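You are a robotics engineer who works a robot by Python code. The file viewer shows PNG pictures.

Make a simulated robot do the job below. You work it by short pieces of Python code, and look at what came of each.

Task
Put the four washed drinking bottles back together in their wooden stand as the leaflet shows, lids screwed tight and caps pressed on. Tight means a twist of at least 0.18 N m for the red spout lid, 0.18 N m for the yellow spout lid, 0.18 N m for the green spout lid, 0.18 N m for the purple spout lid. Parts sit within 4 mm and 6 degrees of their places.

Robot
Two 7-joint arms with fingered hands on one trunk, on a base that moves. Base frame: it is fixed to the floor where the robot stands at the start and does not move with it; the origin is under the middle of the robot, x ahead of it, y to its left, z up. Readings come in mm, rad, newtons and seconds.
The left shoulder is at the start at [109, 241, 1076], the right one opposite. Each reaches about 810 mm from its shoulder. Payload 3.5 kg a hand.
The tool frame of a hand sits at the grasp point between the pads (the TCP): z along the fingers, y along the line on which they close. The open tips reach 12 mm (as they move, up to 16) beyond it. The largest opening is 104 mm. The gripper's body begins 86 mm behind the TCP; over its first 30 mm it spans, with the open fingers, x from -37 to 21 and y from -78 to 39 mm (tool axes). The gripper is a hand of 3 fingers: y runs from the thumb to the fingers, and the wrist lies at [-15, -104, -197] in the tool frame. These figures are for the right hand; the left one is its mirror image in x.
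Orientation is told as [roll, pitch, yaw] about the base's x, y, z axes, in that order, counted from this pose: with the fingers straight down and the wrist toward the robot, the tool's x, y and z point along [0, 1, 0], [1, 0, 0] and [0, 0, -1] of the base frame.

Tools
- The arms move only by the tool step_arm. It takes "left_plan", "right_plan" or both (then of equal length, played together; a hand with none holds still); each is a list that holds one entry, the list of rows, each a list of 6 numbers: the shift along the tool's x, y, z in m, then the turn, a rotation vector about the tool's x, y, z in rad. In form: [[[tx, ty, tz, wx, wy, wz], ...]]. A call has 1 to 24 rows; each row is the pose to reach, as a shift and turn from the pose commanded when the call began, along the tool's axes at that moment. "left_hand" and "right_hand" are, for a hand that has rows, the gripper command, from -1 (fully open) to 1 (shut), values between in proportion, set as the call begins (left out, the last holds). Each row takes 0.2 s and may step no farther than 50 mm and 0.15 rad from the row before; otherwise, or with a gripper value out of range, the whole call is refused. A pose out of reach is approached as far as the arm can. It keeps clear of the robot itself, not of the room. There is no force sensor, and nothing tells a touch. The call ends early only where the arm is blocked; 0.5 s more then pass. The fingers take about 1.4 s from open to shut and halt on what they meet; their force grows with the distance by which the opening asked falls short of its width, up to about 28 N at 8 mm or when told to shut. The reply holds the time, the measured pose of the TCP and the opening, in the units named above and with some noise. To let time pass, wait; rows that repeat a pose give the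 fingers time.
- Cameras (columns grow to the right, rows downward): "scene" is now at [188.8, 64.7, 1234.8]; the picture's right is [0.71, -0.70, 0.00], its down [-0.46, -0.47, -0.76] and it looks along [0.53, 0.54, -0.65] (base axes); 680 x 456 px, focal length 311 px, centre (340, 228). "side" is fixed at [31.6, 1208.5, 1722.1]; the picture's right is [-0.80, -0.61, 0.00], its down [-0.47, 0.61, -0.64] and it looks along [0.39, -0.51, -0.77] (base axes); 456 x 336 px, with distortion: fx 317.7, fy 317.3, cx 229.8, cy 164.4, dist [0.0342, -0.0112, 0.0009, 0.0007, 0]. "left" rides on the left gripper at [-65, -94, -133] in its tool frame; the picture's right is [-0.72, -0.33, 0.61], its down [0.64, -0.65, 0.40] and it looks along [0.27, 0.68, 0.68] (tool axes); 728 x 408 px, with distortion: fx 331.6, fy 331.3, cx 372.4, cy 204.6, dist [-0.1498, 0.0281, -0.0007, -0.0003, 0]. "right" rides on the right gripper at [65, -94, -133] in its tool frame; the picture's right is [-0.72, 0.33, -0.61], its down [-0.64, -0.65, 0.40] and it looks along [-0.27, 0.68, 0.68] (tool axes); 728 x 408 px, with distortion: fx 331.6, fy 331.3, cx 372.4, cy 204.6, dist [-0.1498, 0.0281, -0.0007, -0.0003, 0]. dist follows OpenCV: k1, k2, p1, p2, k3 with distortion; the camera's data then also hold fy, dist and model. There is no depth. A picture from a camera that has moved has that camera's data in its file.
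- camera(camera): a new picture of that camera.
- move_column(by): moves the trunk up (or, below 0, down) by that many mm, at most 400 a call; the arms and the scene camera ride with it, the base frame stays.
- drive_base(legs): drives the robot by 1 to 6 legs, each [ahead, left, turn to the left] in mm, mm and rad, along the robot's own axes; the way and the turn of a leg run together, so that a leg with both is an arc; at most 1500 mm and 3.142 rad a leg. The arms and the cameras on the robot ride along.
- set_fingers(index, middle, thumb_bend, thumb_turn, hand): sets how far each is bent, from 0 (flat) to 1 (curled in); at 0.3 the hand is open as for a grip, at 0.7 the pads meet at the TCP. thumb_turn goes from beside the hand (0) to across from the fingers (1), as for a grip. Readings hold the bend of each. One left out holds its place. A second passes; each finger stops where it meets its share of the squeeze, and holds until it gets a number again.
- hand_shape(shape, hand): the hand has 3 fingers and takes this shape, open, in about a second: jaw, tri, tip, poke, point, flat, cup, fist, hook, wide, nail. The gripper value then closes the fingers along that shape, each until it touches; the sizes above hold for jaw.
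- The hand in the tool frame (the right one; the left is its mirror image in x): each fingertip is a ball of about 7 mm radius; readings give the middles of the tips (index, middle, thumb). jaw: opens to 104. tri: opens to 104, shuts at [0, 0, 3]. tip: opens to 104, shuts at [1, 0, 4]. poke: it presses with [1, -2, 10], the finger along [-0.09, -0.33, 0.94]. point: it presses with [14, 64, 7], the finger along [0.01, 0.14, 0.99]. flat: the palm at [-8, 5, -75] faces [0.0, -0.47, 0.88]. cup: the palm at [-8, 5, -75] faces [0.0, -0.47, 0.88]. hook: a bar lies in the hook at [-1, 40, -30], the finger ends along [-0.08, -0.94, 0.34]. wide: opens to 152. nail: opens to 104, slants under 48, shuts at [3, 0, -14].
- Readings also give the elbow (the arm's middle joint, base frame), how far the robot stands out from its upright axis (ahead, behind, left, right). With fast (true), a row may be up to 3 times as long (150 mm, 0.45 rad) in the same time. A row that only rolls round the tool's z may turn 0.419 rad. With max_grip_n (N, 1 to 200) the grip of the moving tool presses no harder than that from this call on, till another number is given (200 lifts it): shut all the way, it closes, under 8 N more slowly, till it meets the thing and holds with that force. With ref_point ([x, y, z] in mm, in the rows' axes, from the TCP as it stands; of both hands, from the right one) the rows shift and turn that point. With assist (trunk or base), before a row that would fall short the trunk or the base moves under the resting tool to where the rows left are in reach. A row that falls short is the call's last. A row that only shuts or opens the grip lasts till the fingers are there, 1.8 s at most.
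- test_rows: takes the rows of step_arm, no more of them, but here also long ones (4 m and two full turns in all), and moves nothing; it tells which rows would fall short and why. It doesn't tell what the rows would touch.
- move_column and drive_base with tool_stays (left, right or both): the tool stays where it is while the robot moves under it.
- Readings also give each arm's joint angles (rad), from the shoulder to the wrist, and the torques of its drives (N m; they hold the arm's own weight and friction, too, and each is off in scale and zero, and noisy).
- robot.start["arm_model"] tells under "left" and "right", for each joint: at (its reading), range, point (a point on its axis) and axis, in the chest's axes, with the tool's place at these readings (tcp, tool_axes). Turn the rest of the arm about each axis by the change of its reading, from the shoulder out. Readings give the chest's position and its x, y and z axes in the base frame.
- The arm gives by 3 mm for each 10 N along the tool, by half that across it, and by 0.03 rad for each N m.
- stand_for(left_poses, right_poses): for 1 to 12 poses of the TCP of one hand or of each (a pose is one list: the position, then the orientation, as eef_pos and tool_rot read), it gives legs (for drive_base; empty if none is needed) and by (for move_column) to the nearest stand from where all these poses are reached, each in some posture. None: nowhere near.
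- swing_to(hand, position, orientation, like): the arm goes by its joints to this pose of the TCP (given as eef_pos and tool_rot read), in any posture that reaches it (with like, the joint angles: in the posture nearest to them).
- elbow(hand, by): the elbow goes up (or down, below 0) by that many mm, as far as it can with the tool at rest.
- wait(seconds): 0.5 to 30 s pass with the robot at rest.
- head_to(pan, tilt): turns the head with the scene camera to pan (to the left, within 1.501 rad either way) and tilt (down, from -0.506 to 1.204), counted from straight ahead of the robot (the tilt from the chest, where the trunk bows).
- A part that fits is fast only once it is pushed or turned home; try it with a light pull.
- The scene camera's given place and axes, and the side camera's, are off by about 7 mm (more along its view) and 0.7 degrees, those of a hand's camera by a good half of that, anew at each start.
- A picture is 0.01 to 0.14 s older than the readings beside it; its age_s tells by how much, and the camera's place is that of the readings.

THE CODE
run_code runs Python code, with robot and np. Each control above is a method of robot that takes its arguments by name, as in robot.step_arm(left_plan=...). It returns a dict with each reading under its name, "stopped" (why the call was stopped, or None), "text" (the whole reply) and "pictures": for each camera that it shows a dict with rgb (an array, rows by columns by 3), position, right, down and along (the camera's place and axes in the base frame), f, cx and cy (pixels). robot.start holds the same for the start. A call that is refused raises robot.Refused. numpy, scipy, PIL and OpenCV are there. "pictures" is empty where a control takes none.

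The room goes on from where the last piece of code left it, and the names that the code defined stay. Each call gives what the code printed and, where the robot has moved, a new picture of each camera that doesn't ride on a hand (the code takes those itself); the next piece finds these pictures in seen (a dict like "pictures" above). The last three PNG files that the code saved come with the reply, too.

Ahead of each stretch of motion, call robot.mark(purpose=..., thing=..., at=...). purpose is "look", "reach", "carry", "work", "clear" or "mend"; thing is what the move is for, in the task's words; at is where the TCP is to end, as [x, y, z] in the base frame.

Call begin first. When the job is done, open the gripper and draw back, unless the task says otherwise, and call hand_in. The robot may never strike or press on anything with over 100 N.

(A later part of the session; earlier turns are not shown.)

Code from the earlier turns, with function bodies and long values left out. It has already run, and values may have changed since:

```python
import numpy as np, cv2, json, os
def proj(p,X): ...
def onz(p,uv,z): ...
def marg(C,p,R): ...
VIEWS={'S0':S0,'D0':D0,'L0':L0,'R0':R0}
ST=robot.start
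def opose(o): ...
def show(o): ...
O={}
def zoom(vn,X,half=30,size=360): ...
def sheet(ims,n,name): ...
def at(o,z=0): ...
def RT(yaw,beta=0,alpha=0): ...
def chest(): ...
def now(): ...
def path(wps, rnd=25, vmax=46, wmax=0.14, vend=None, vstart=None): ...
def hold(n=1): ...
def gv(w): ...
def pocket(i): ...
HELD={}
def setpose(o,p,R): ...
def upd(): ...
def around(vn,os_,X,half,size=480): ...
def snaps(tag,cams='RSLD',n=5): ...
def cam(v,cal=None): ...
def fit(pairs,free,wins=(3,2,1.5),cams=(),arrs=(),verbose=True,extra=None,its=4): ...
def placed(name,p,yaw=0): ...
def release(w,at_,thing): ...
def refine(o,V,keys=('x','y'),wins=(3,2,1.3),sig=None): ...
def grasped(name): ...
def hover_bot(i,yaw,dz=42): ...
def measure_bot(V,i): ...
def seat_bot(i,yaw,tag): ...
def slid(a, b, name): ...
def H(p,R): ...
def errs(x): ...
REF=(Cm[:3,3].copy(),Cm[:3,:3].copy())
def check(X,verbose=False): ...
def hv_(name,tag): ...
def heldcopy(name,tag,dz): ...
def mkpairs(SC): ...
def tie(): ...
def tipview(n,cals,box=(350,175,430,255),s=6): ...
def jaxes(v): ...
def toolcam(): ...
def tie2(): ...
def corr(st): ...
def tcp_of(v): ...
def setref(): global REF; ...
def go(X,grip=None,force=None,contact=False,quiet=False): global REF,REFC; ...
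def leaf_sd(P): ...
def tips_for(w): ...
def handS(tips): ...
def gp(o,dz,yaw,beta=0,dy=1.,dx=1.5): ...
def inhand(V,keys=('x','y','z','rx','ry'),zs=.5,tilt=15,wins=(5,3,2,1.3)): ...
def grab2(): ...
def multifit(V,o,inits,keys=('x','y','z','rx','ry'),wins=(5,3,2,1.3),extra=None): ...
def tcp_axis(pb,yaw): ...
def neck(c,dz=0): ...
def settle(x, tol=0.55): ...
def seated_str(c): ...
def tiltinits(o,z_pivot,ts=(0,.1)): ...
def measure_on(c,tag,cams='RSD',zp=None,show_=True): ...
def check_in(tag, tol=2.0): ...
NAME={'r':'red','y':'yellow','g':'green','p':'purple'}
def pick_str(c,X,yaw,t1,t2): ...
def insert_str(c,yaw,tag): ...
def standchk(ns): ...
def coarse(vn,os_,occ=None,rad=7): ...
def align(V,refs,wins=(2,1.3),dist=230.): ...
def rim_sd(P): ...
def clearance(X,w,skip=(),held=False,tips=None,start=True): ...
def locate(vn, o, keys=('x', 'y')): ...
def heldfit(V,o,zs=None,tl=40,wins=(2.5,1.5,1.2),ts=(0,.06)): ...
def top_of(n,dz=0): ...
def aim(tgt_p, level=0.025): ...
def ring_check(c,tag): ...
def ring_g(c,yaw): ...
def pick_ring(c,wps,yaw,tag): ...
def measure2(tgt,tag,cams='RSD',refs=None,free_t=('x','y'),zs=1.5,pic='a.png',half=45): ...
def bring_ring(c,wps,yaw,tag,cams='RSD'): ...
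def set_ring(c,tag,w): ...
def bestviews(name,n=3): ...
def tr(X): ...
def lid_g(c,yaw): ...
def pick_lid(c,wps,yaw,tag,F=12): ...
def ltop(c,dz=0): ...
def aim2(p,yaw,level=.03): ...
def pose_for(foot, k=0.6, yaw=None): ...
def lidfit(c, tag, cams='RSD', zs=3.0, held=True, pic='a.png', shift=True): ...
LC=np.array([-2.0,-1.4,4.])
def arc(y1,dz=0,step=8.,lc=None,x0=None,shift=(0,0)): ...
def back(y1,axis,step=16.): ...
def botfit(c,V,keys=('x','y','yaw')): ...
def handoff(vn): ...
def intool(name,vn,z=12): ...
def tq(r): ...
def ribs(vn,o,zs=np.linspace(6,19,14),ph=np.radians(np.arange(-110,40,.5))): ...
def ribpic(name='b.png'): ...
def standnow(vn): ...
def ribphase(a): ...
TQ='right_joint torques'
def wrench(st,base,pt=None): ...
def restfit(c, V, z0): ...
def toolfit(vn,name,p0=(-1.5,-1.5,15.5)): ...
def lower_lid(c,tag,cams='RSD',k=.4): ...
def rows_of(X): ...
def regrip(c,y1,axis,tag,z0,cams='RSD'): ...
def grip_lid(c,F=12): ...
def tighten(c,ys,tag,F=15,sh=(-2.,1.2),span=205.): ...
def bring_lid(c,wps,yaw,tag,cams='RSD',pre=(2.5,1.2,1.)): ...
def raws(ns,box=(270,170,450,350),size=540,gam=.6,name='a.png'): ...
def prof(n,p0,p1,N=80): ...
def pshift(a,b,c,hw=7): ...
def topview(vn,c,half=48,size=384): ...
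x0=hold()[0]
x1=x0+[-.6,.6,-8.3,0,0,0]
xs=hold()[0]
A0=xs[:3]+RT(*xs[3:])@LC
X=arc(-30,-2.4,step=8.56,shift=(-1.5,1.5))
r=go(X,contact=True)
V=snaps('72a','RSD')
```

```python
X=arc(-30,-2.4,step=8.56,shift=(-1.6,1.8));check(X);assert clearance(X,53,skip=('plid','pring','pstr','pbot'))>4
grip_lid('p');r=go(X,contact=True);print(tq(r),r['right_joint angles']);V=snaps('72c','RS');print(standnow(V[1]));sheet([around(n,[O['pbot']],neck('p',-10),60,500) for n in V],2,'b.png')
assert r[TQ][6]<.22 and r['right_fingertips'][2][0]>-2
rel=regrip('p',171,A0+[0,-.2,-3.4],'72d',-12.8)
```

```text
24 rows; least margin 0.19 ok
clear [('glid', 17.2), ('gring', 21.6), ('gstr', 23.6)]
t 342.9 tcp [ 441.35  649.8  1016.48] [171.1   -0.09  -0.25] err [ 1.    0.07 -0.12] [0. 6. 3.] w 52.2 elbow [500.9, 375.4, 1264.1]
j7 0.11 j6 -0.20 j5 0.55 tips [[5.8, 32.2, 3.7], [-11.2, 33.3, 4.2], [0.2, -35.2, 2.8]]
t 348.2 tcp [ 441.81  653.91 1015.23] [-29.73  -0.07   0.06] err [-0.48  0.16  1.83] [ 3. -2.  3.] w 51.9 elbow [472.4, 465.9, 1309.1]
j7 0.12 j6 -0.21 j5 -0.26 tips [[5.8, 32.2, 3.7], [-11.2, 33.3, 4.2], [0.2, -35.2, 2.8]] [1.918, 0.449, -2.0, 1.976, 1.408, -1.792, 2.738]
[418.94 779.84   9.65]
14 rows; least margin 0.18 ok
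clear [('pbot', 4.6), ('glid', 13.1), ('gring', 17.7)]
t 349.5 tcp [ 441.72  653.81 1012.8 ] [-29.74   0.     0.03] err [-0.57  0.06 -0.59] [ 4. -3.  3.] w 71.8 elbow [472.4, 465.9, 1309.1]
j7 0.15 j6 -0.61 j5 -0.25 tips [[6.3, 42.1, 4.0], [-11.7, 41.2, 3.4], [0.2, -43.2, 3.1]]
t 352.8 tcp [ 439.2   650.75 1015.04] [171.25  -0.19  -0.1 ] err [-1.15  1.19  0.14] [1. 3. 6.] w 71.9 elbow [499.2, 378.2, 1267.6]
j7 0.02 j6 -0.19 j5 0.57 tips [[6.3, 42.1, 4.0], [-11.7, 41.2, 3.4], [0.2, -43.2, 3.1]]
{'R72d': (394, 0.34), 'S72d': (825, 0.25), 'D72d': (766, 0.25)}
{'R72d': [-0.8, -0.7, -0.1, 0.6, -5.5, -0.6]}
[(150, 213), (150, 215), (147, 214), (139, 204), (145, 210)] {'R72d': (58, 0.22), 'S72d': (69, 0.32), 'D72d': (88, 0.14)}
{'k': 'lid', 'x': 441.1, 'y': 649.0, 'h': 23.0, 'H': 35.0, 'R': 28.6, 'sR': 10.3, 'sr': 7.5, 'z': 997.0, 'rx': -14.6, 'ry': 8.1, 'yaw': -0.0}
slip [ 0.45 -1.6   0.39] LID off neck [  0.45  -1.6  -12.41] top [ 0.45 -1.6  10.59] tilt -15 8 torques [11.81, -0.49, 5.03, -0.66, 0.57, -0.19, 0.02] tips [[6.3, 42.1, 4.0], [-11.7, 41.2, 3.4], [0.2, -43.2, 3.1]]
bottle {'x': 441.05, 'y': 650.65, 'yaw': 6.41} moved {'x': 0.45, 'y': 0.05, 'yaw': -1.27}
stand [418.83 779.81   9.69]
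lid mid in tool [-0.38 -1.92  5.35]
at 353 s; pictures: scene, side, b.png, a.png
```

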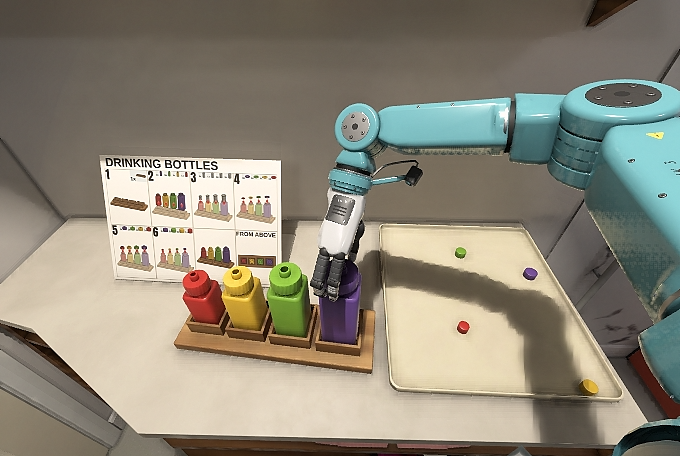

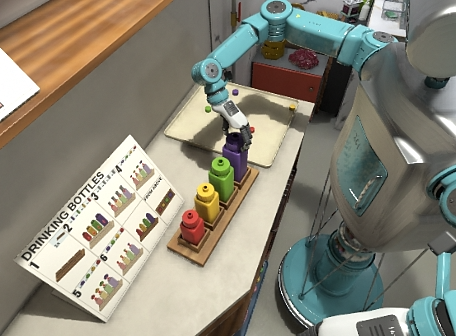

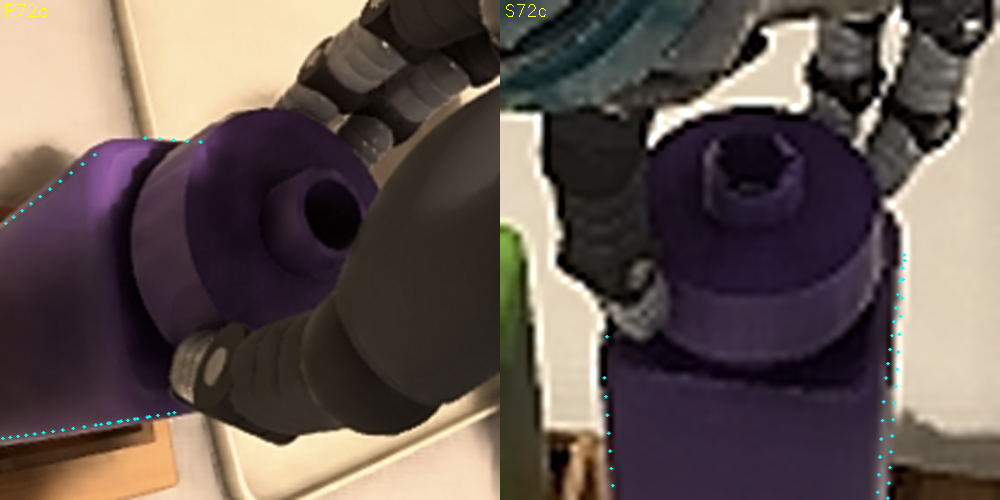

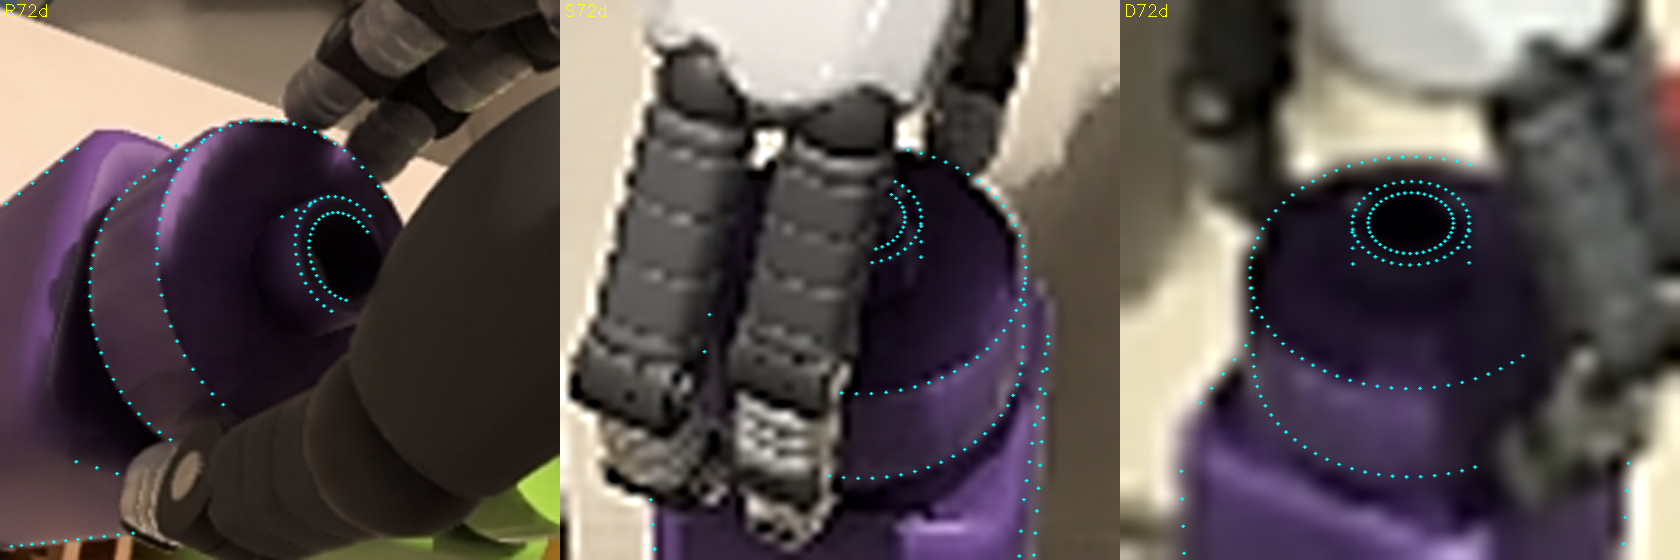

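```python
r=tighten('p',(12,-10,-20,-30),'73',F=16,sh=(-1.3,1.3))
```

```text
t 354.1 tcp [ 439.09  650.77 1015.1 ] [171.15  -0.18  -0.08] err [-1.27  1.22  0.2 ] [1. 2. 4.] w 56.0 elbow [499.2, 378.2, 1267.6]
j7 0.10 j6 -0.15 j5 0.43 tips [[5.4, 31.9, 5.1], [-10.8, 32.4, 3.8], [-0.2, -39.1, 3.5]]
19 rows; least margin 0.18 ok
t 358.4 tcp [ 442.32  654.12 1011.23] [12.28 -0.38  0.31] err [ 0.59  0.14 -1.52] [-3.  2.  3.] w 50.1 elbow [492.5, 398.6, 1288.2]
   turned 159 j7 0.17 j6 -0.38 j5 -0.18 tips [[7.1, 29.6, 3.5], [-11.3, 31.3, 3.4], [-1.2, -35.7, 3.7]] lag 3 stand [0.06 0.07 0.03]
4 rows; least margin 0.29 ok
t 359.6 tcp [ 442.38  654.08 1012.33] [-9.25 -0.11  0.22] err [-0.    0.48 -0.14] [ 3.  0. 13.] w 49.2 elbow [488.8, 432.8, 1282.9]
   turned 181 j7 0.44 j6 -0.73 j5 0.47 tips [[7.1, 29.6, 3.5], [-12.1, 32.6, 4.1], [-3.4, -34.4, 2.5]] lag 13 stand [-0.03  0.04 -0.01]
at 360 s; pictures: scene, side, b.png
```

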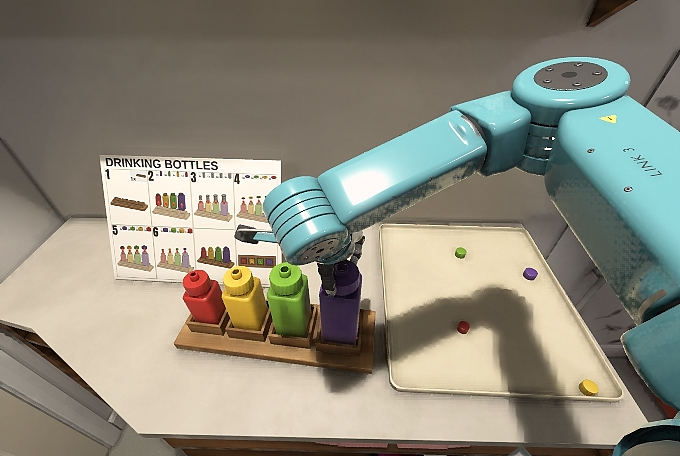

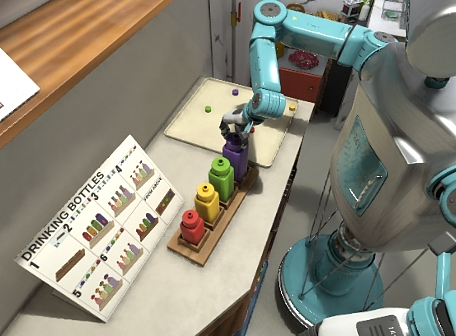

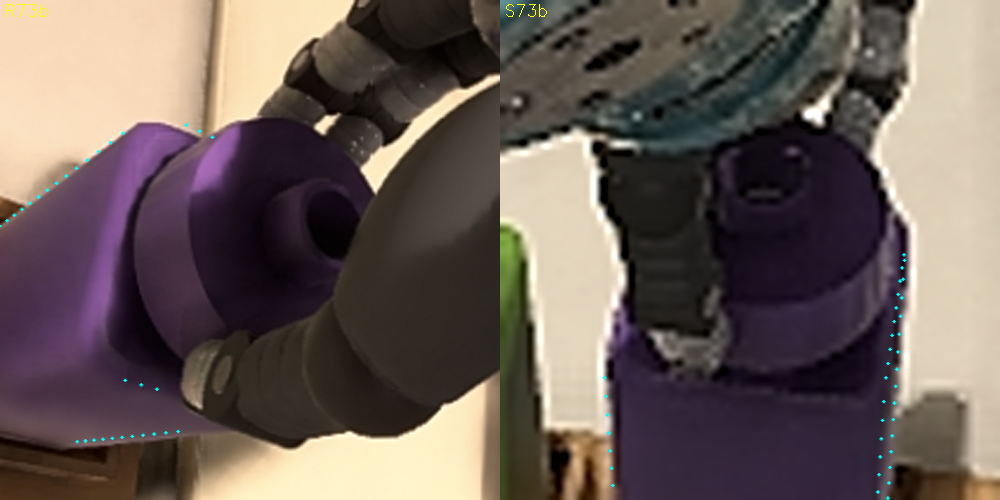

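```python
rl=r;r=release(70,REF[0]+[0,0,50],'purple spout lid');print(tq(r));w,s_=wrench(rl,np.array(r[TQ]));print('wrench',w.round(2))
placed('plid',neck('p',-13.8));O['plid'].update(x=441.,y=649.3)
def cap_g(c,yaw,dz=14.): return gp(O[c+'cap'],dz,yaw,dy=0.,dx=2.)
for c,ys in dict(r=(60,90,105),y=(80,95,104,112,125),g=(0,30,45,55),p=(-20,0,20,40,50)).items():
    for yaw in ys:
        g=cap_g(c,yaw);print(c,yaw,round(marg(chest(),g[:3],RT(yaw)),2),end=' ');clearance([g+[0,0,30,0,0,0],g],2*O[c+'cap']['R']+12,start=False,skip=(c+'cap',))
ims=[]
for n in['rcap','ycap','gcap','pcap']:
    bv=bestviews(n,2);print(n,bv)
    for d,vn in bv: ims.append(zoom(vn,at(O[n],8),28,400))
sheet(ims,4,'a.png')
```

```text
t 361.0 tcp [ 443.81  652.98 1013.35] [-10.04  -0.19   0.19] err [ 1.44 -0.63  0.89] [ 1.  0. -0.] w 69.7 elbow [486.5, 433.2, 1283.7]
j7 0.10 j6 -0.41 j5 -0.42 tips [[6.8, 41.6, 4.1], [-10.9, 42.7, 3.9], [-0.5, -42.9, 2.8]]
wrench [-1.63 -2.47 -2.12 -0.01 -0.03 -0.58]
r 60 0.61 clear [('rim', 91.1), ('ycap', 106.1), ('stand', 142.3)]
r 90 0.82 clear [('rim', 107.5), ('ycap', 111.8), ('stand', 128.6)]
r 105 0.94 clear [('rim', 108.7), ('ycap', 112.7), ('stand', 125.6)]
y 80 0.52 clear [('rim', -3.9), ('rcap', 155.0), ('pcap', 220.0)]
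y 95 0.49 clear [('rim', 2.2), ('rcap', 155.8), ('pcap', 224.4)]
y 104 0.45 clear [('rim', 1.8), ('rcap', 158.5), ('pcap', 214.6)]
y 112 0.43 clear [('rim', -1.6), ('rcap', 162.0), ('pcap', 203.0)]
y 125 0.42 clear [('rim', -6.6), ('rcap', 169.9), ('pcap', 179.2)]
g 0 1.09 clear [('wall', 67.5), ('rcap', 105.6), ('pcap', 108.3)]
g 30 0.95 clear [('wall', 62.6), ('pcap', 94.1), ('rcap', 113.2)]
g 45 0.77 clear [('wall', 65.4), ('pcap', 94.1), ('rcap', 113.2)]
g 55 0.58 clear [('wall', 69.2), ('pcap', 94.1), ('rcap', 113.2)]
p -20 1.2 clear [('rim', 17.2), ('rcap', 113.2), ('gcap', 113.7)]
p 0 1.16 clear [('rim', 25.8), ('rcap', 113.2), ('gcap', 120.0)]
p 20 1.02 clear [('rim', 35.6), ('rcap', 116.6), ('gcap', 119.7)]
p 40 0.75 clear [('rim', 28.8), ('gcap', 110.0), ('ycap', 113.3)]
p 50 0.51 clear [('rim', 23.3), ('gcap', 106.9), ('ycap', 112.7)]
rcap [(175, 'R66b'), (202, 'R66c')]
ycap [(443, 'R0'), (603, 'R1')]
gcap [(267, 'R29'), (297, 'R28')]
pcap [(249, 'R29'), (607, 'R0')]
at 361 s; pictures: scene, side, a.png
```

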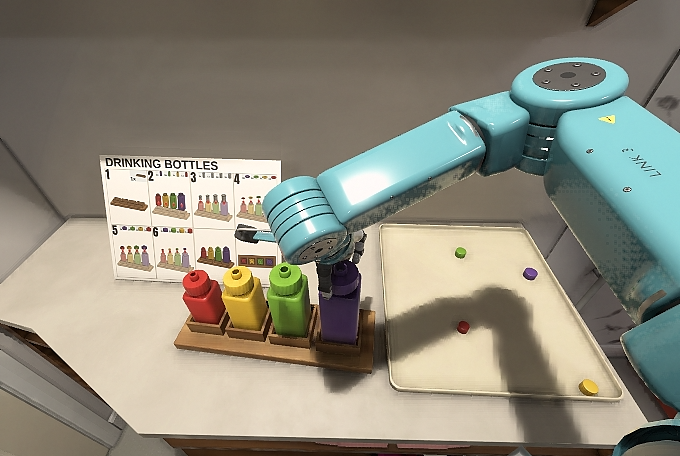

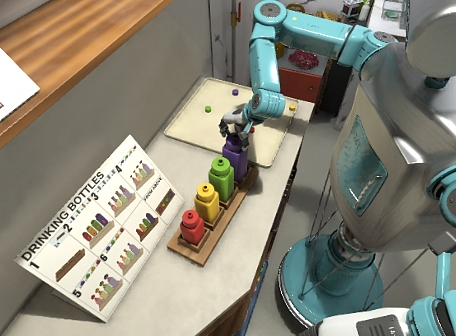

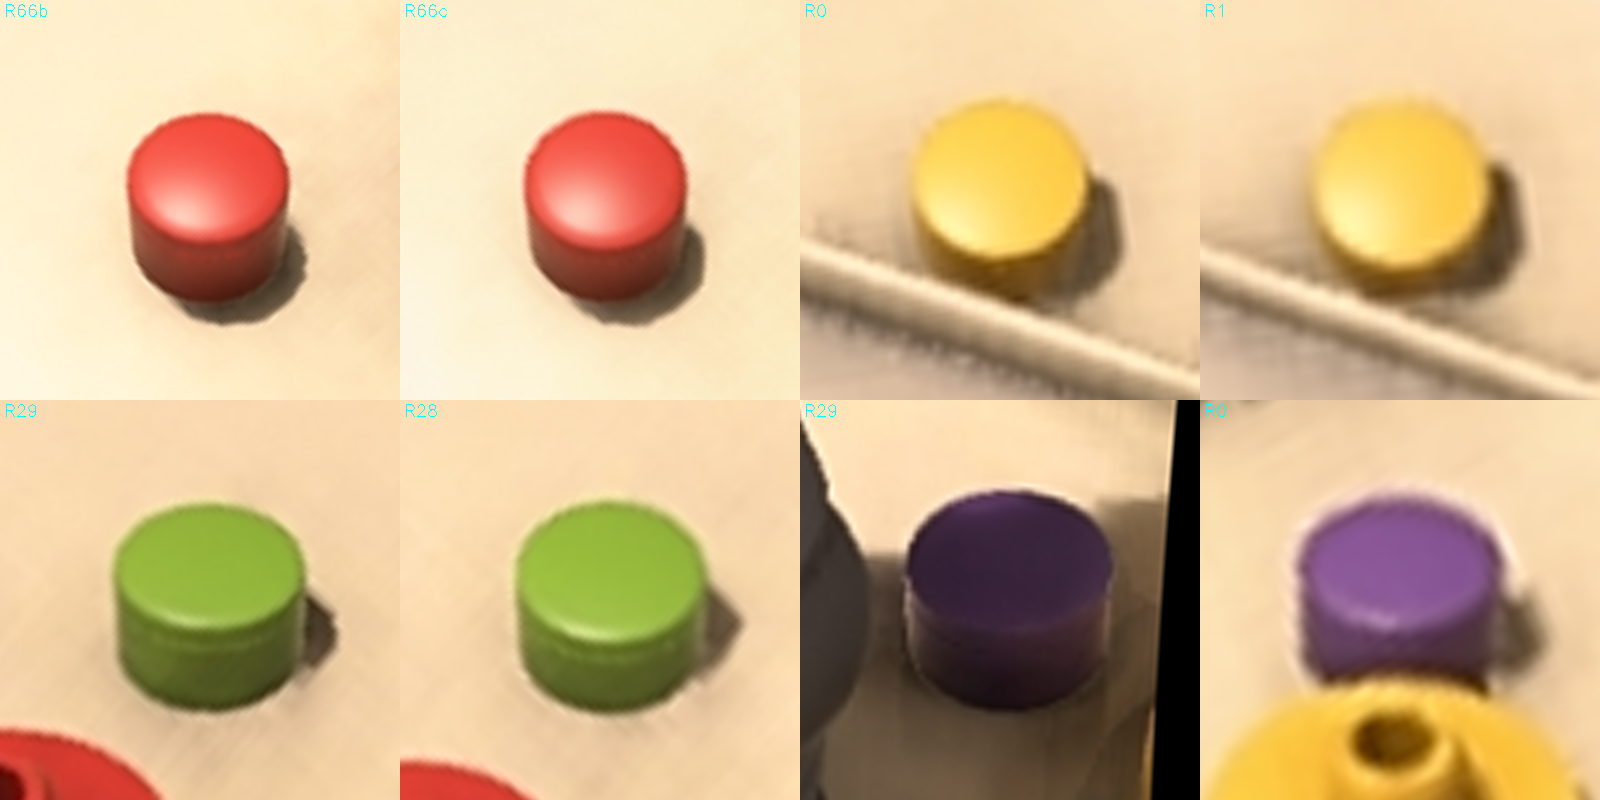

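```python
def pick_cap(c,wps,yaw,tag,F=10,dz=14.,dw=13,minclear=3):
    o=O[c+'cap'];w=2*o['R']+dw;g=cap_g(c,yaw,dz)
    X=path(wps+[g+[0,0,22,0,0,0]],rnd=14);check(X);assert clearance(X[2:],w+6,start=False)>3;assert clearance([g+[0,0,22,0,0,0],g],w,start=False,skip=(c+'cap',))>minclear
    robot.mark(purpose='reach',thing=NAME[c]+' cap',at=g[:3].round().tolist())
    r=go(X[:3],contact=True,quiet=True) if 0 else None
    r=go(X,grip=gv(w));V=snaps(tag+'a','R');x0=at(o);locate(V[0],o);assert np.linalg.norm(at(o)-x0)<6
    g=cap_g(c,yaw,dz);r=go([g+[0,0,z,0,0,0] for z in(12,4,0)],contact=True)
    V=snaps(tag+'b','R');locate(V[0],o);p,R=now();rel=R.T@(at(o)-p);print('cap in tool',rel);assert abs(rel[0]+2)<3 and abs(rel[1])<3.5
    close_cap(c,tag,F)
def close_cap(c,tag,F=10):
    o=O[c+'cap'];r=go(hold(),grip=1,force=F,contact=True)
    if r['right_grip_width']>2*o['R']+2: r=go(hold(),contact=True)
    print(r['right_fingertips']);grasped(c+'cap')
    robot.mark(purpose='carry',thing=NAME[c]+' cap',at=at(O[c+'lid'],37).round().tolist())
    x0=hold()[0];r=go([x0+[0,0,z,0,0,0] for z in(6,18,30)]);print(r['right_fingertips']);V=snaps(tag+'c','RSD')
    upd();z0=o['z'];x=dict(o);d=coarse(V[0],[o],rad=8);q=cam(V[0]);X0=at(o,o['h']);X1=onz(q,proj(q,X0)+d,X0[2]);o['x']+=X1[0]-X0[0];o['y']+=X1[1]-X0[1]
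    refine(o,V[:1],('x','y'),wins=(2,1.3));grab2();print(HELD['p'],HELD['R'][:,2])
    sheet([around(n,[o],at(o,8),35,500) for n in [tag_ for tag_ in('R'+tag+'b',) if 0]+V[:2]],2,'b.png');raws(['R'+tag+'b',V[0]],box=(310,200,430,320),name='a.png')
for i,c in enumerate('rygp'): O[c+'cap'].update(R=11.+i,h=15.)
x=dict(O['rcap']);fit([('R66b',x,[x])],[(x,k) for k in('x','y','h','R')],wins=(4,2,1.3),verbose=False);print(show(x))
p=REF[0];g=cap_g('r',95)
W=[[p[0],p[1],p[2]+58,-3,0,0],[500,590,1065,22,0],[532,480,990,60,0],g+[-2,16,85,-5,0,0]]
X=path(W+[g+[0,0,22,0,0,0]],rnd=14);print(X.round(1)[:4]);clearance(X[:3],62,skip=('pring','pstr'))
```

```text
{'k': 'cap', 'x': 538.9, 'y': 406.6, 'h': 15.5, 'R': 10.9}
[[ 442.4  653.6 1037.    -7.    -0.1    0.1]
 [ 447.1  648.4 1068.    -1.2   -0.     0. ]
 [ 464.7  629.  1068.4    6.7   -0.     0. ]
 [ 482.9  608.9 1066.6   14.6    0.     0. ]]
clear [('plid', 0.4), ('pbot', 3.3), ('glid', 44.3)]
at 361 s; pictures: none, as the robot has not moved
```

```python
def pick_cap(c,wps,yaw,tag,F=10,dz=14.,dw=13,minclear=3,wt=None,stop=False):
    o=O[c+'cap'];w=2*o['R']+dw;g=cap_g(c,yaw,dz);wt=wt or w
    X=path(wps+[g+[0,0,24,0,0,0]],rnd=14);check(X);assert clearance(X[1:],wt+4,start=False)>3;assert clearance([g+[0,0,22,0,0,0],g],w,start=False,skip=(c+'cap',))>minclear
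    robot.mark(purpose='reach',thing=NAME[c]+' cap',at=g[:3].round().tolist())
    r=go(X,grip=gv(wt));V=snaps(tag+'a','R');x0=at(o);locate(V[0],o);assert np.linalg.norm(at(o)-x0)<6
    if stop: return
    g=cap_g(c,yaw,dz);r=go([g+[0,0,z,0,0,0] for z in(14,5,0)],grip=gv(w),contact=True)
    V=snaps(tag+'b','R');locate(V[0],o);p,R=now();rel=R.T@(at(o)-p);print('cap in tool',rel);assert abs(rel[0]+2)<3 and abs(rel[1])<3.5
    close_cap(c,tag,F)
O['rcap'].update(x=538.5,y=406.8)
for c in'rygp': O[c+'cap']['h']=15.3
pick_cap('r',W,95,'74',wt=70)
```

```text
16 rows; least margin 0.13 ok
clear [('rcap', 22.2), ('plid', 25.1), ('pring', 37.2)]
clear [('rim', 111.3), ('ycap', 111.7), ('stand', 127.9)]
t 364.7 tcp [538.32 406.09 845.43] [94.75 -0.46  0.19] err [-0.06 -1.01 -0.22] [-5. -4. -1.] w 69.7 elbow [420.2, 153.9, 1233.6]
refined {'x': (537.2, -0.1), 'y': (407.2, -0.2)} {'R74a': (83, 0.13)}
   from [538.5 406.8] free z [537.27 407.26 806.19]
t 365.7 tcp [535.7  407.38 821.59] [94.71 -0.13  0.25] err [0.48 0.46 1.37] [-4. -3. -5.] w 38.4 elbow [430.3, 169.3, 1230.3]
refined {'x': (537.9, -0.3), 'y': (408.0, -0.0)} {'R74b': (52, 0.14)}
   from [537.22 407.18] free z [537.81 407.8  806.67]
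cap in tool [-2.23  0.54 15.27]
t 367.4 tcp [535.82 407.39 821.81] [94.72 -0.15  0.25] err [0.61 0.47 1.59] [-4. -3. -5.] w 15.9 elbow [430.3, 169.3, 1230.3]
[[6.7, 11.1, 4.2], [-10.5, 14.1, 4.4], [0.7, -17.7, 2.5]]
t 368.4 tcp [535.5  406.62 850.47] [94.73 -0.08  0.22] err [ 0.28 -0.39  0.13] [-4. -2. -5.] w 16.7 elbow [416.6, 150.5, 1234.4]
[[6.4, 10.5, 2.9], [-10.5, 14.1, 4.4], [0.7, -17.7, 2.5]]
refined {'x': (537.9, 0.2), 'y': (405.8, -0.1)} {'R74c': (20, 0.13)}
[-2.25 -0.98 15.49] [-0. -0. -1.]
at 368 s; pictures: scene, side, b.png, a.png
```

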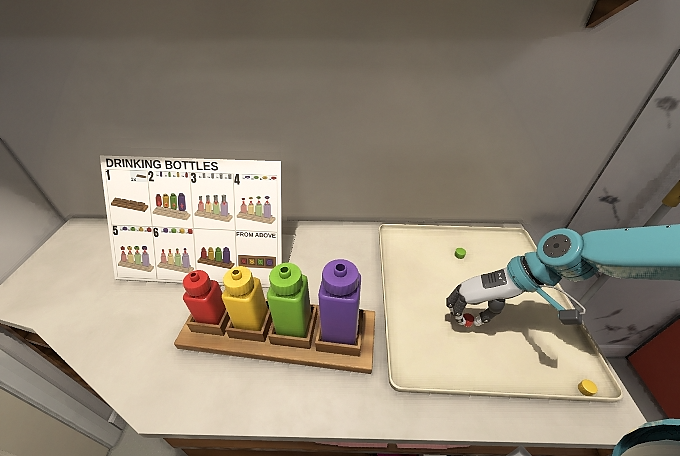

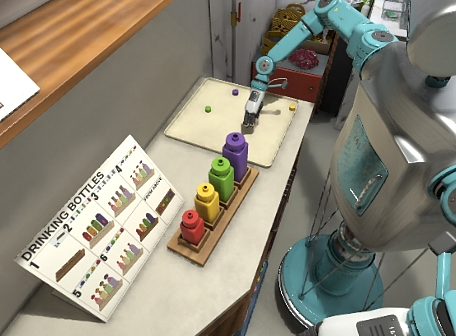

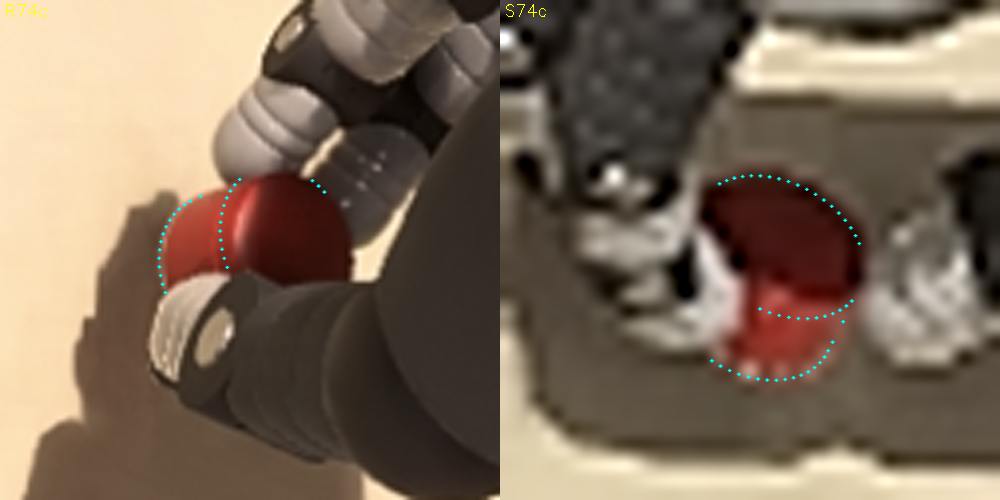

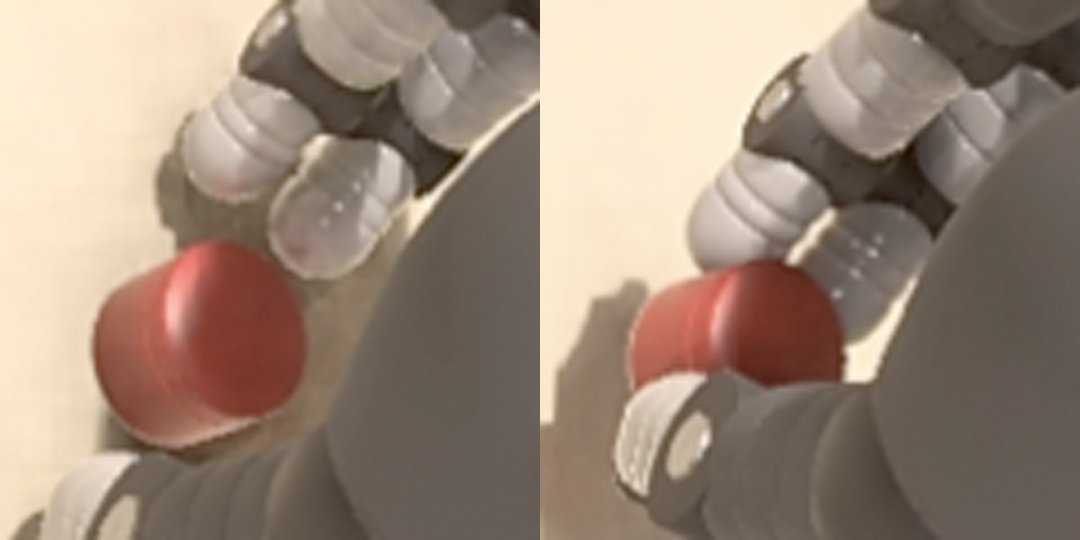

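```python
o=O['rcap'];V=['R74c','S74c','D74c'];z0=o['z']
for VV in(V[:1],V[:2],V):
    x=dict(o);O['_t']=x;oo=O.pop('rcap');multifit(VV,x,tiltinits(x,12,(0,.07,.14)),wins=(2,1.3),extra=lambda x:np.array([(x['z']-z0)/1.5,x['rx']/150,x['ry']/150]));O['rcap']=oo;O.pop('_t')
    p,R=now();po,Ro=opose(x);print('  in tool',R.T@(po-p),R.T@Ro[:,2])
    if len(VV)==2: sheet([around(n,[x],at(o,8),25,500) for n in V],3,'a.png')
```

```text
[(17, 21), (16, 23), (13, 18), (11, 23), (18, 28), (17, 28), (13, 20), (14, 22), (22, 28)] {'R74c': (28, 0.15)}
{'k': 'cap', 'x': 538.4, 'y': 407.1, 'h': 15.3, 'R': 11.0, 'z': 835.0, 'rx': 135.2, 'ry': 10.7, 'yaw': 0.0}
  in tool [-2.88  0.32 15.48] [-0.   -0.14 -0.99]
[(42, 65), (46, 71), (40, 64), (45, 60), (44, 70), (51, 78), (43, 69), (42, 61), (53, 74)] {'R74c': (29, 0.19), 'S74c': (45, 0.21)}
{'k': 'cap', 'x': 538.3, 'y': 406.8, 'h': 15.3, 'R': 11.0, 'z': 835.5, 'rx': 134.8, 'ry': 12.8, 'yaw': 0.0}
  in tool [-2.75 -0.   14.96] [-0.   -0.14 -0.99]
[(59, 90), (62, 94), (56, 87), (60, 80), (60, 91), (67, 104), (59, 93), (55, 79), (68, 91)] {'R74c': (29, 0.21), 'S74c': (45, 0.18), 'D74c': (17, 0.1)}
{'k': 'cap', 'x': 538.3, 'y': 406.8, 'h': 15.3, 'R': 11.0, 'z': 835.6, 'rx': 135.2, 'ry': 12.7, 'yaw': 0.0}
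  in tool [-2.73 -0.03 14.92] [-0.   -0.14 -0.99]
at 368 s; pictures: a.png
```

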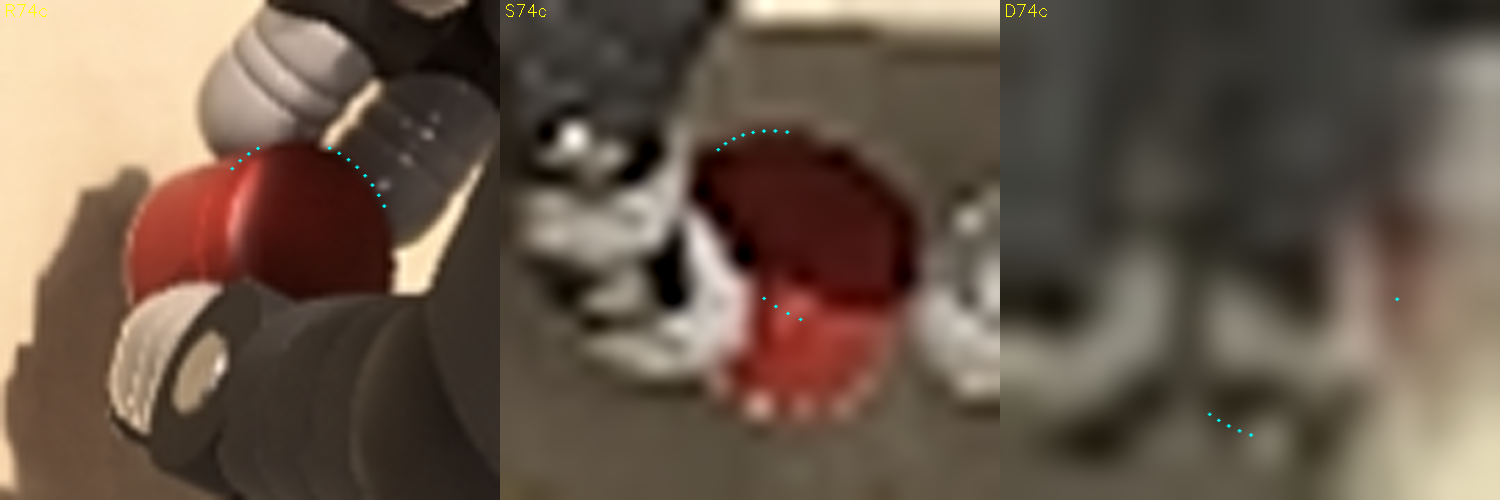

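```python
O['rcap'].update(x); grab2(); print(HELD['p'],HELD['R'][:,2])
for c in'rygp':
    o=O[c+'lid'];occ=list(O.values());p0=at(o);fit([(n,o,occ) for n in('S74c','D74c')],[(o,k) for k in'xyz'],wins=(2.5,1.5,1.2),verbose=False);print(c,at(o),at(o)-p0,'pocket',at(o)[:2]-pocket('rygp'.index(c))[:2])
def bring_cap(c,wps,yaw,tag,cams='RSD',pre=(2.,1.3,0.)):
    hv=aim2(top_of(c+'lid',7)+pre,yaw);print('hover',hv);n=len(wps);wps=[list(w)+([hv[4]*(i+1)/n,hv[5]*(i+1)/n] if len(w)==4 else []) for i,w in enumerate(wps)]
    X=path(wps+[hv+[4,-2,24,0,0,0],hv],rnd=14);check(X);assert clearance(X[1:],2*O[c+'cap']['R']-4,held=True,start=False)>4
    r=go(X);V=measure2(c+'lid',tag+'a',cams,half=32);o=O[c+'cap']
bring_cap('r',[[536,430,915,95],[540,600,1020,97],[500,790,1050,101],[425,900,1035,103]],103,'75',cams='RSDL')
```

```text
[-2.73 -0.03 14.92] [-0.   -0.14 -0.99]
r [395.39 918.96 935.43] [ 0.08 -0.03 -0.04] pocket [0.13 0.29]
y [409.63 833.92 955.97] [ 0.03  0.62 -0.01] pocket [-0.06 -0.5 ]
g [424.5  744.59 976.28] [-0.5   0.99  0.61] pocket [-0.49 -0.54]
p [440.82 650.68 996.11] [-0.18  1.38  0.46] pocket [-0.32 -0.15]
hover [394.22 921.69 992.19 103.01  -0.17   7.99]
16 rows; least margin 0.44 ok
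clear [('rlid', 7.0), ('rring', 21.6), ('ylid', 22.5)]
t 372.1 tcp [392.4  919.9  991.44] [102.98   0.1    7.9 ] err [ 0.9  -1.53  0.92] [ 1. -0. -3.] w 15.0 elbow [408.2, 575.6, 1256.9]
{'R75a': (217, 0.27), 'S75a': (931, 0.23), 'D75a': (692, 0.26), 'L75a': (264, 0.29)}
{'R75a': [-0.4, -1.3, -0.5, 3.5, -2.2, 0.1]}
target moved [-0.77 -0.22  0.  ]
[(80, 117), (83, 121), (79, 119), (80, 120), (81, 120)] {'R75a': (26, 0.18), 'S75a': (46, 0.17), 'D75a': (18, 0.36), 'L75a': (31, 0.25)}
{'k': 'cap', 'x': 394.2, 'y': 919.4, 'h': 15.3, 'R': 11.0, 'z': 975.6, 'rx': -8.0, 'ry': 31.2, 'yaw': 8.4}
hand off [-2.04  0.3   0.05] slip [ 0.7   0.62 -1.13] OFF [-0.46  0.66  5.16] tilt -8 31
at 372 s; pictures: scene, side, a.png
```

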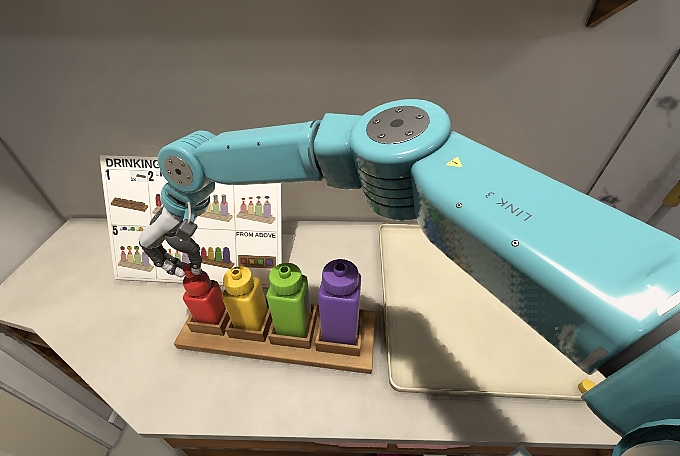

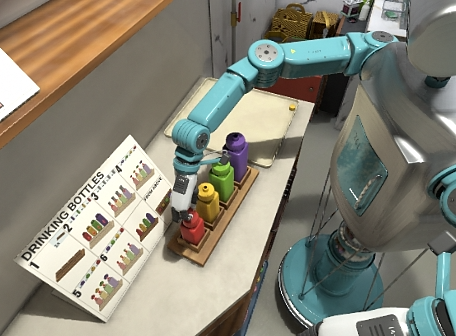

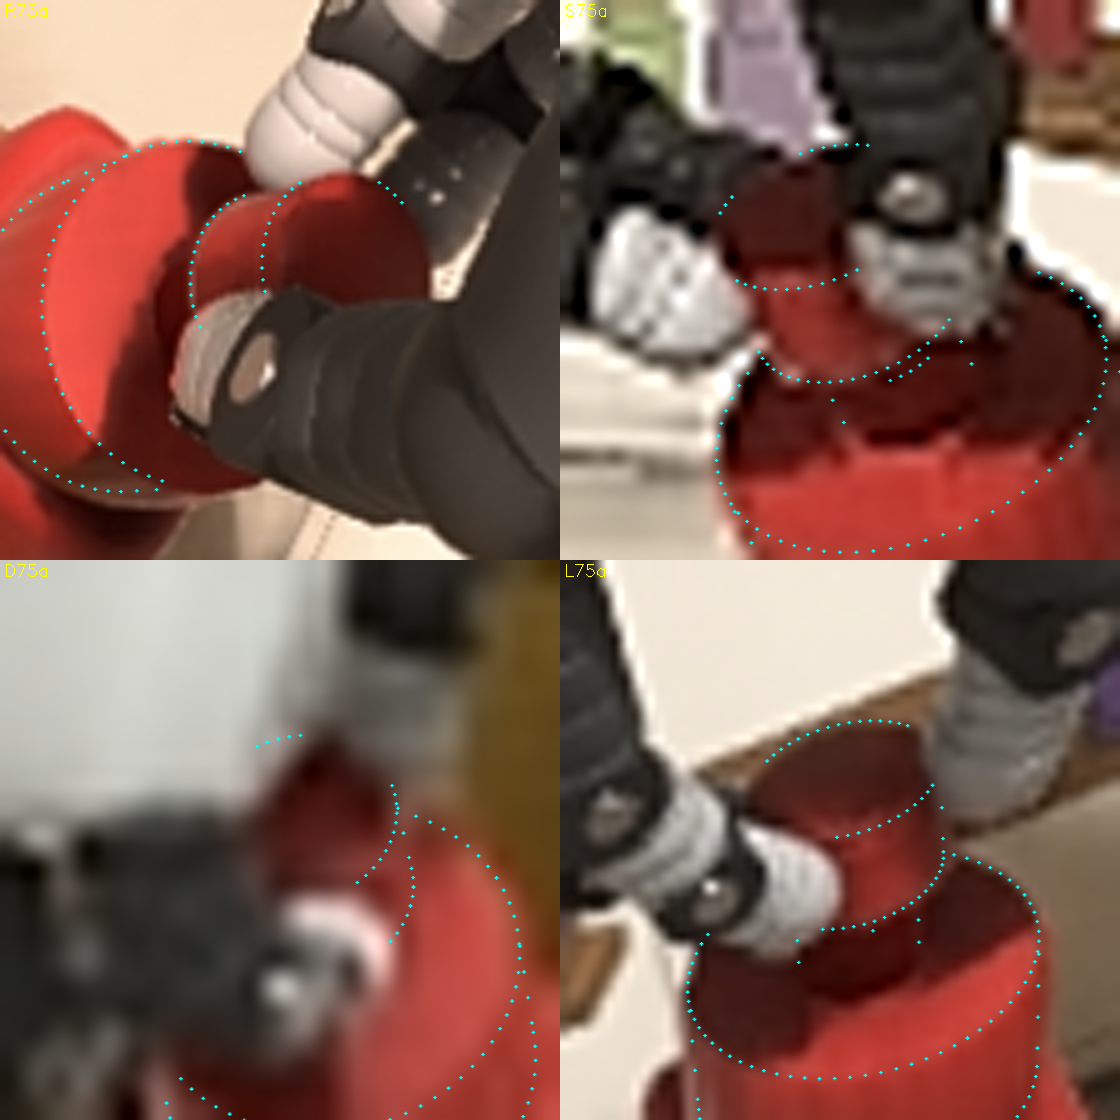

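```python
def capfit(c,tag,cams='RSD',held=True,zs=2.,pic='a.png',lidz=False):
    V=snaps(tag,cams);o=O[c+'cap'];b=O[c+'lid']
    if held: upd()
    refs=[x for n,x in O.items() if x is not o and (n=='stand' or at(x)[2]>820) and n[1:] not in('ring','str') and not(lidz and n in(c+'lid',c+'bot'))]
    align(V,refs,dist=190.);occ=list(O.values());b0=at(b)
    if lidz: fit([(n,b,occ) for n in V],[(b,k) for k in'xyz'],wins=(3,2,1.3),verbose=False);print('lid moved',at(b)-b0)
    if held:
        v=VIEWS[V[0]];qa=cam(v);ow=v.pop('own');qb=cam(v);v['own']=ow;Hc=lambda q:H(q['position'],np.array([q['right'],q['down'],q['along']]).T);Dm=Hc(qa)@np.linalg.inv(Hc(qb))
        D2=Dm@np.linalg.inv(HELD.get('Dm',np.eye(4)));HELD['Dm']=Dm;p0,R0_=opose(o);setpose(o,D2[:3,:3]@p0+D2[:3,3],D2[:3,:3]@R0_)
    p1=at(o);heldfit(V,o,zs=zs,ts=(0,.05),tl=70);print('slip',at(o)-p1,'CAP over lid top',at(o)-at(b,23),'tilt',round(o['rx']),round(o['ry']),'tips',ST['right_fingertips'])
    if held: grab2()
    sheet([around(n,[o,b],at(b,30),32,560) for n in V],3 if len(V)==3 else 2,pic);return V
TB=np.array(ST[TQ]);x1=pose_for(top_of('rlid',5.)+[.2,0,0],k=.4);print(hold()[0],x1)
r=go([x1-[0,0,z,0,0,0] for z in(1.5,4.5,7.5,10.5)],contact=True);V=capfit('r','75b','RSDL');print(wrench(r,TB)[0].round(1))
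```

```text
[391.5  921.43 990.52 103.15   0.11   7.94] [392.42 919.96 990.8  103.15  -0.63   7.93]
t 373.2 tcp [393.36 920.31 979.15] [103.06  -0.68   7.89] err [ 0.91  0.38 -1.15] [ 1. -1. -2.] w 13.9 elbow [409.0, 576.0, 1251.6]
{'R75b': (219, 0.27), 'S75b': (912, 0.24), 'D75b': (653, 0.22), 'L75b': (243, 0.27)}
{'R75b': [-0.3, -0.7, -1.5, 2.7, -2.3, 0.3]}
[(77, 124), (76, 128), (74, 120), (68, 116), (74, 121)] {'R75b': (25, 0.21), 'S75b': (42, 0.27), 'D75b': (18, 0.26), 'L75b': (39, 0.35)}
{'k': 'cap', 'x': 396.0, 'y': 919.3, 'h': 15.3, 'R': 11.0, 'z': 964.1, 'rx': -6.8, 'ry': 20.7, 'yaw': 8.4}
slip [ 0.23  0.41 -0.16] CAP over lid top [1.4  0.56 5.64] tilt -7 21 tips [[6.3, 11.3, 3.8], [-10.6, 14.0, 4.2], [0.2, -16.6, 2.8]]
[ 0.2  0.5 -1.3 -0.   0.   0. ]
at 373 s; pictures: scene, side, a.png
```

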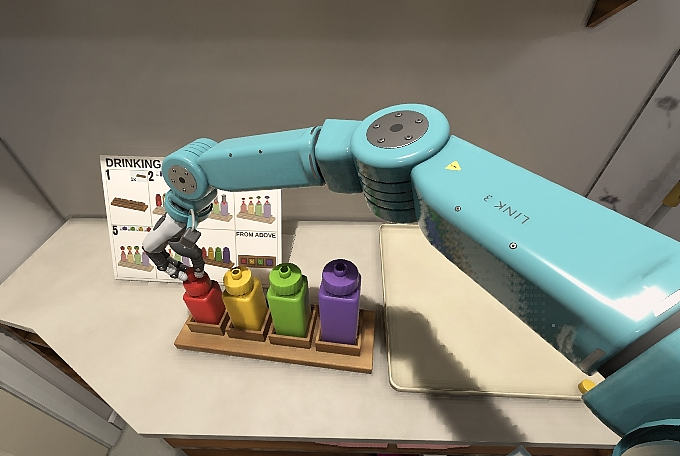

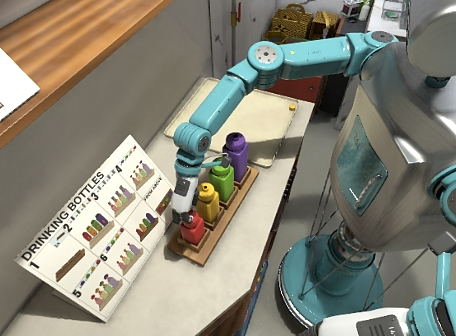

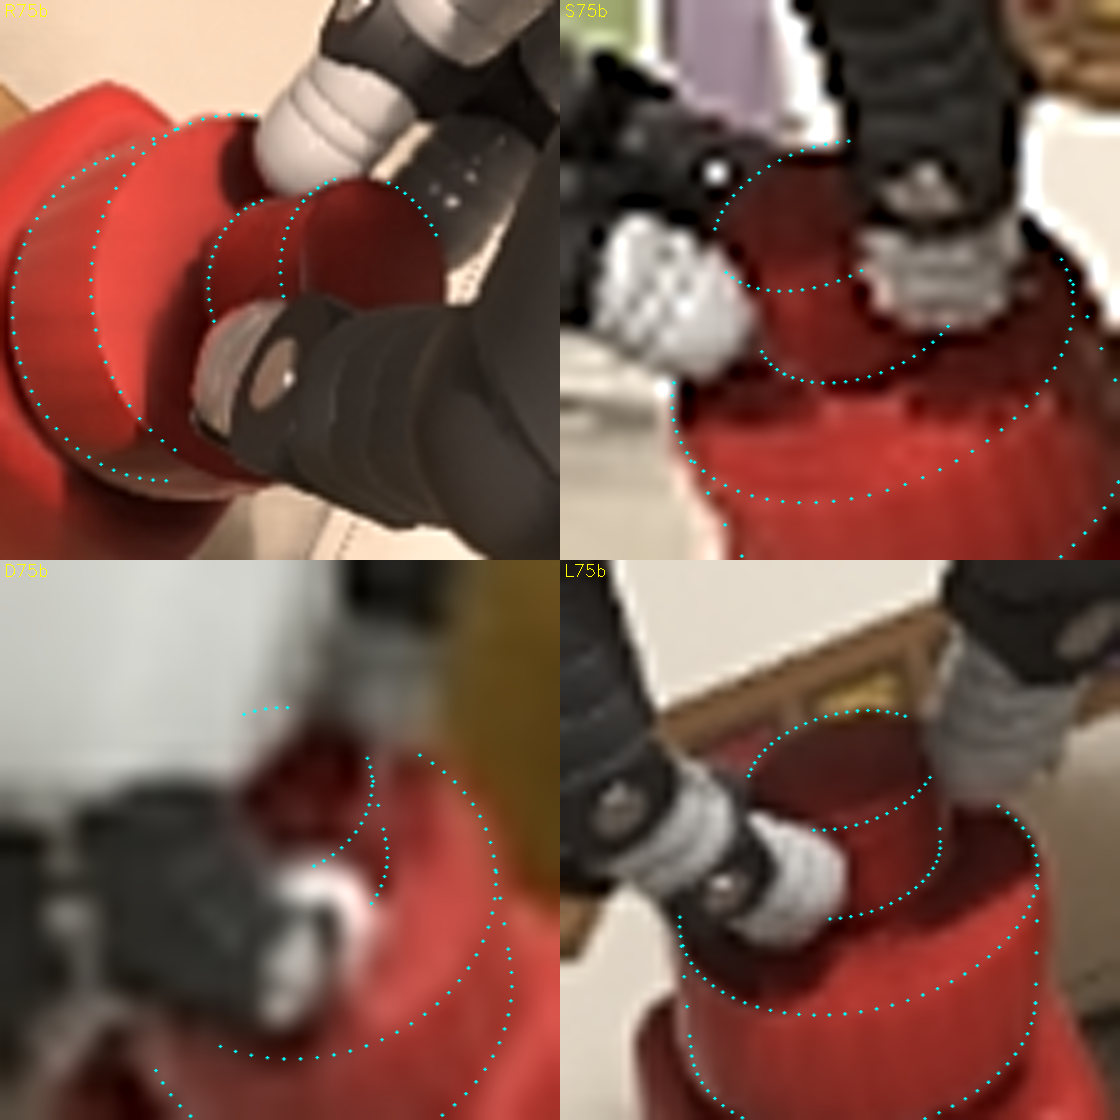

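```python
TB=np.array(ST[TQ]);x1=hold()[0]+[-.5,-.2,0,0,0,0]
robot.mark(purpose='work',thing='red cap',at=(x1[:3]-[0,0,10]).round().tolist())
r=go([x1-[0,0,z,0,0,0] for z in(3,6,8.5,10.5)],grip=1,force=18,contact=True);V=capfit('r','75c','RSDL',zs=3);print(wrench(r,TB)[0].round(1))
```

```text
t 374.4 tcp [391.94 919.32 973.01] [103.09  -0.84   7.61] err [-0.04 -0.4   3.21] [ 6. -2. -1.] w 14.0 elbow [406.1, 574.9, 1245.6]
{'R75c': (208, 0.29), 'S75c': (901, 0.24), 'D75c': (629, 0.22), 'L75c': (230, 0.27)}
{'R75c': [0.0, -1.0, -0.8, 3.0, -1.1, -0.7]}
[(25, 37), (29, 40), (24, 33), (21, 36), (24, 33)] {'R75c': (7, 0.44), 'S75c': (7, 0.29), 'D75c': (26, 0.2)}
{'k': 'cap', 'x': 386.2, 'y': 919.3, 'h': 15.3, 'R': 11.0, 'z': 958.5, 'rx': -10.4, 'ry': 56.4, 'yaw': 8.5}
slip [-8.64  0.    0.65] CAP over lid top [-8.41  0.6   0.09] tilt -10 56 tips [[6.0, 9.3, 2.4], [-10.8, 13.0, 3.2], [0.1, -15.3, 2.1]]
[ 0.4 -0.6 -5.3 -0.  -0.1 -0.1]
at 374 s; pictures: scene, side, a.png
```

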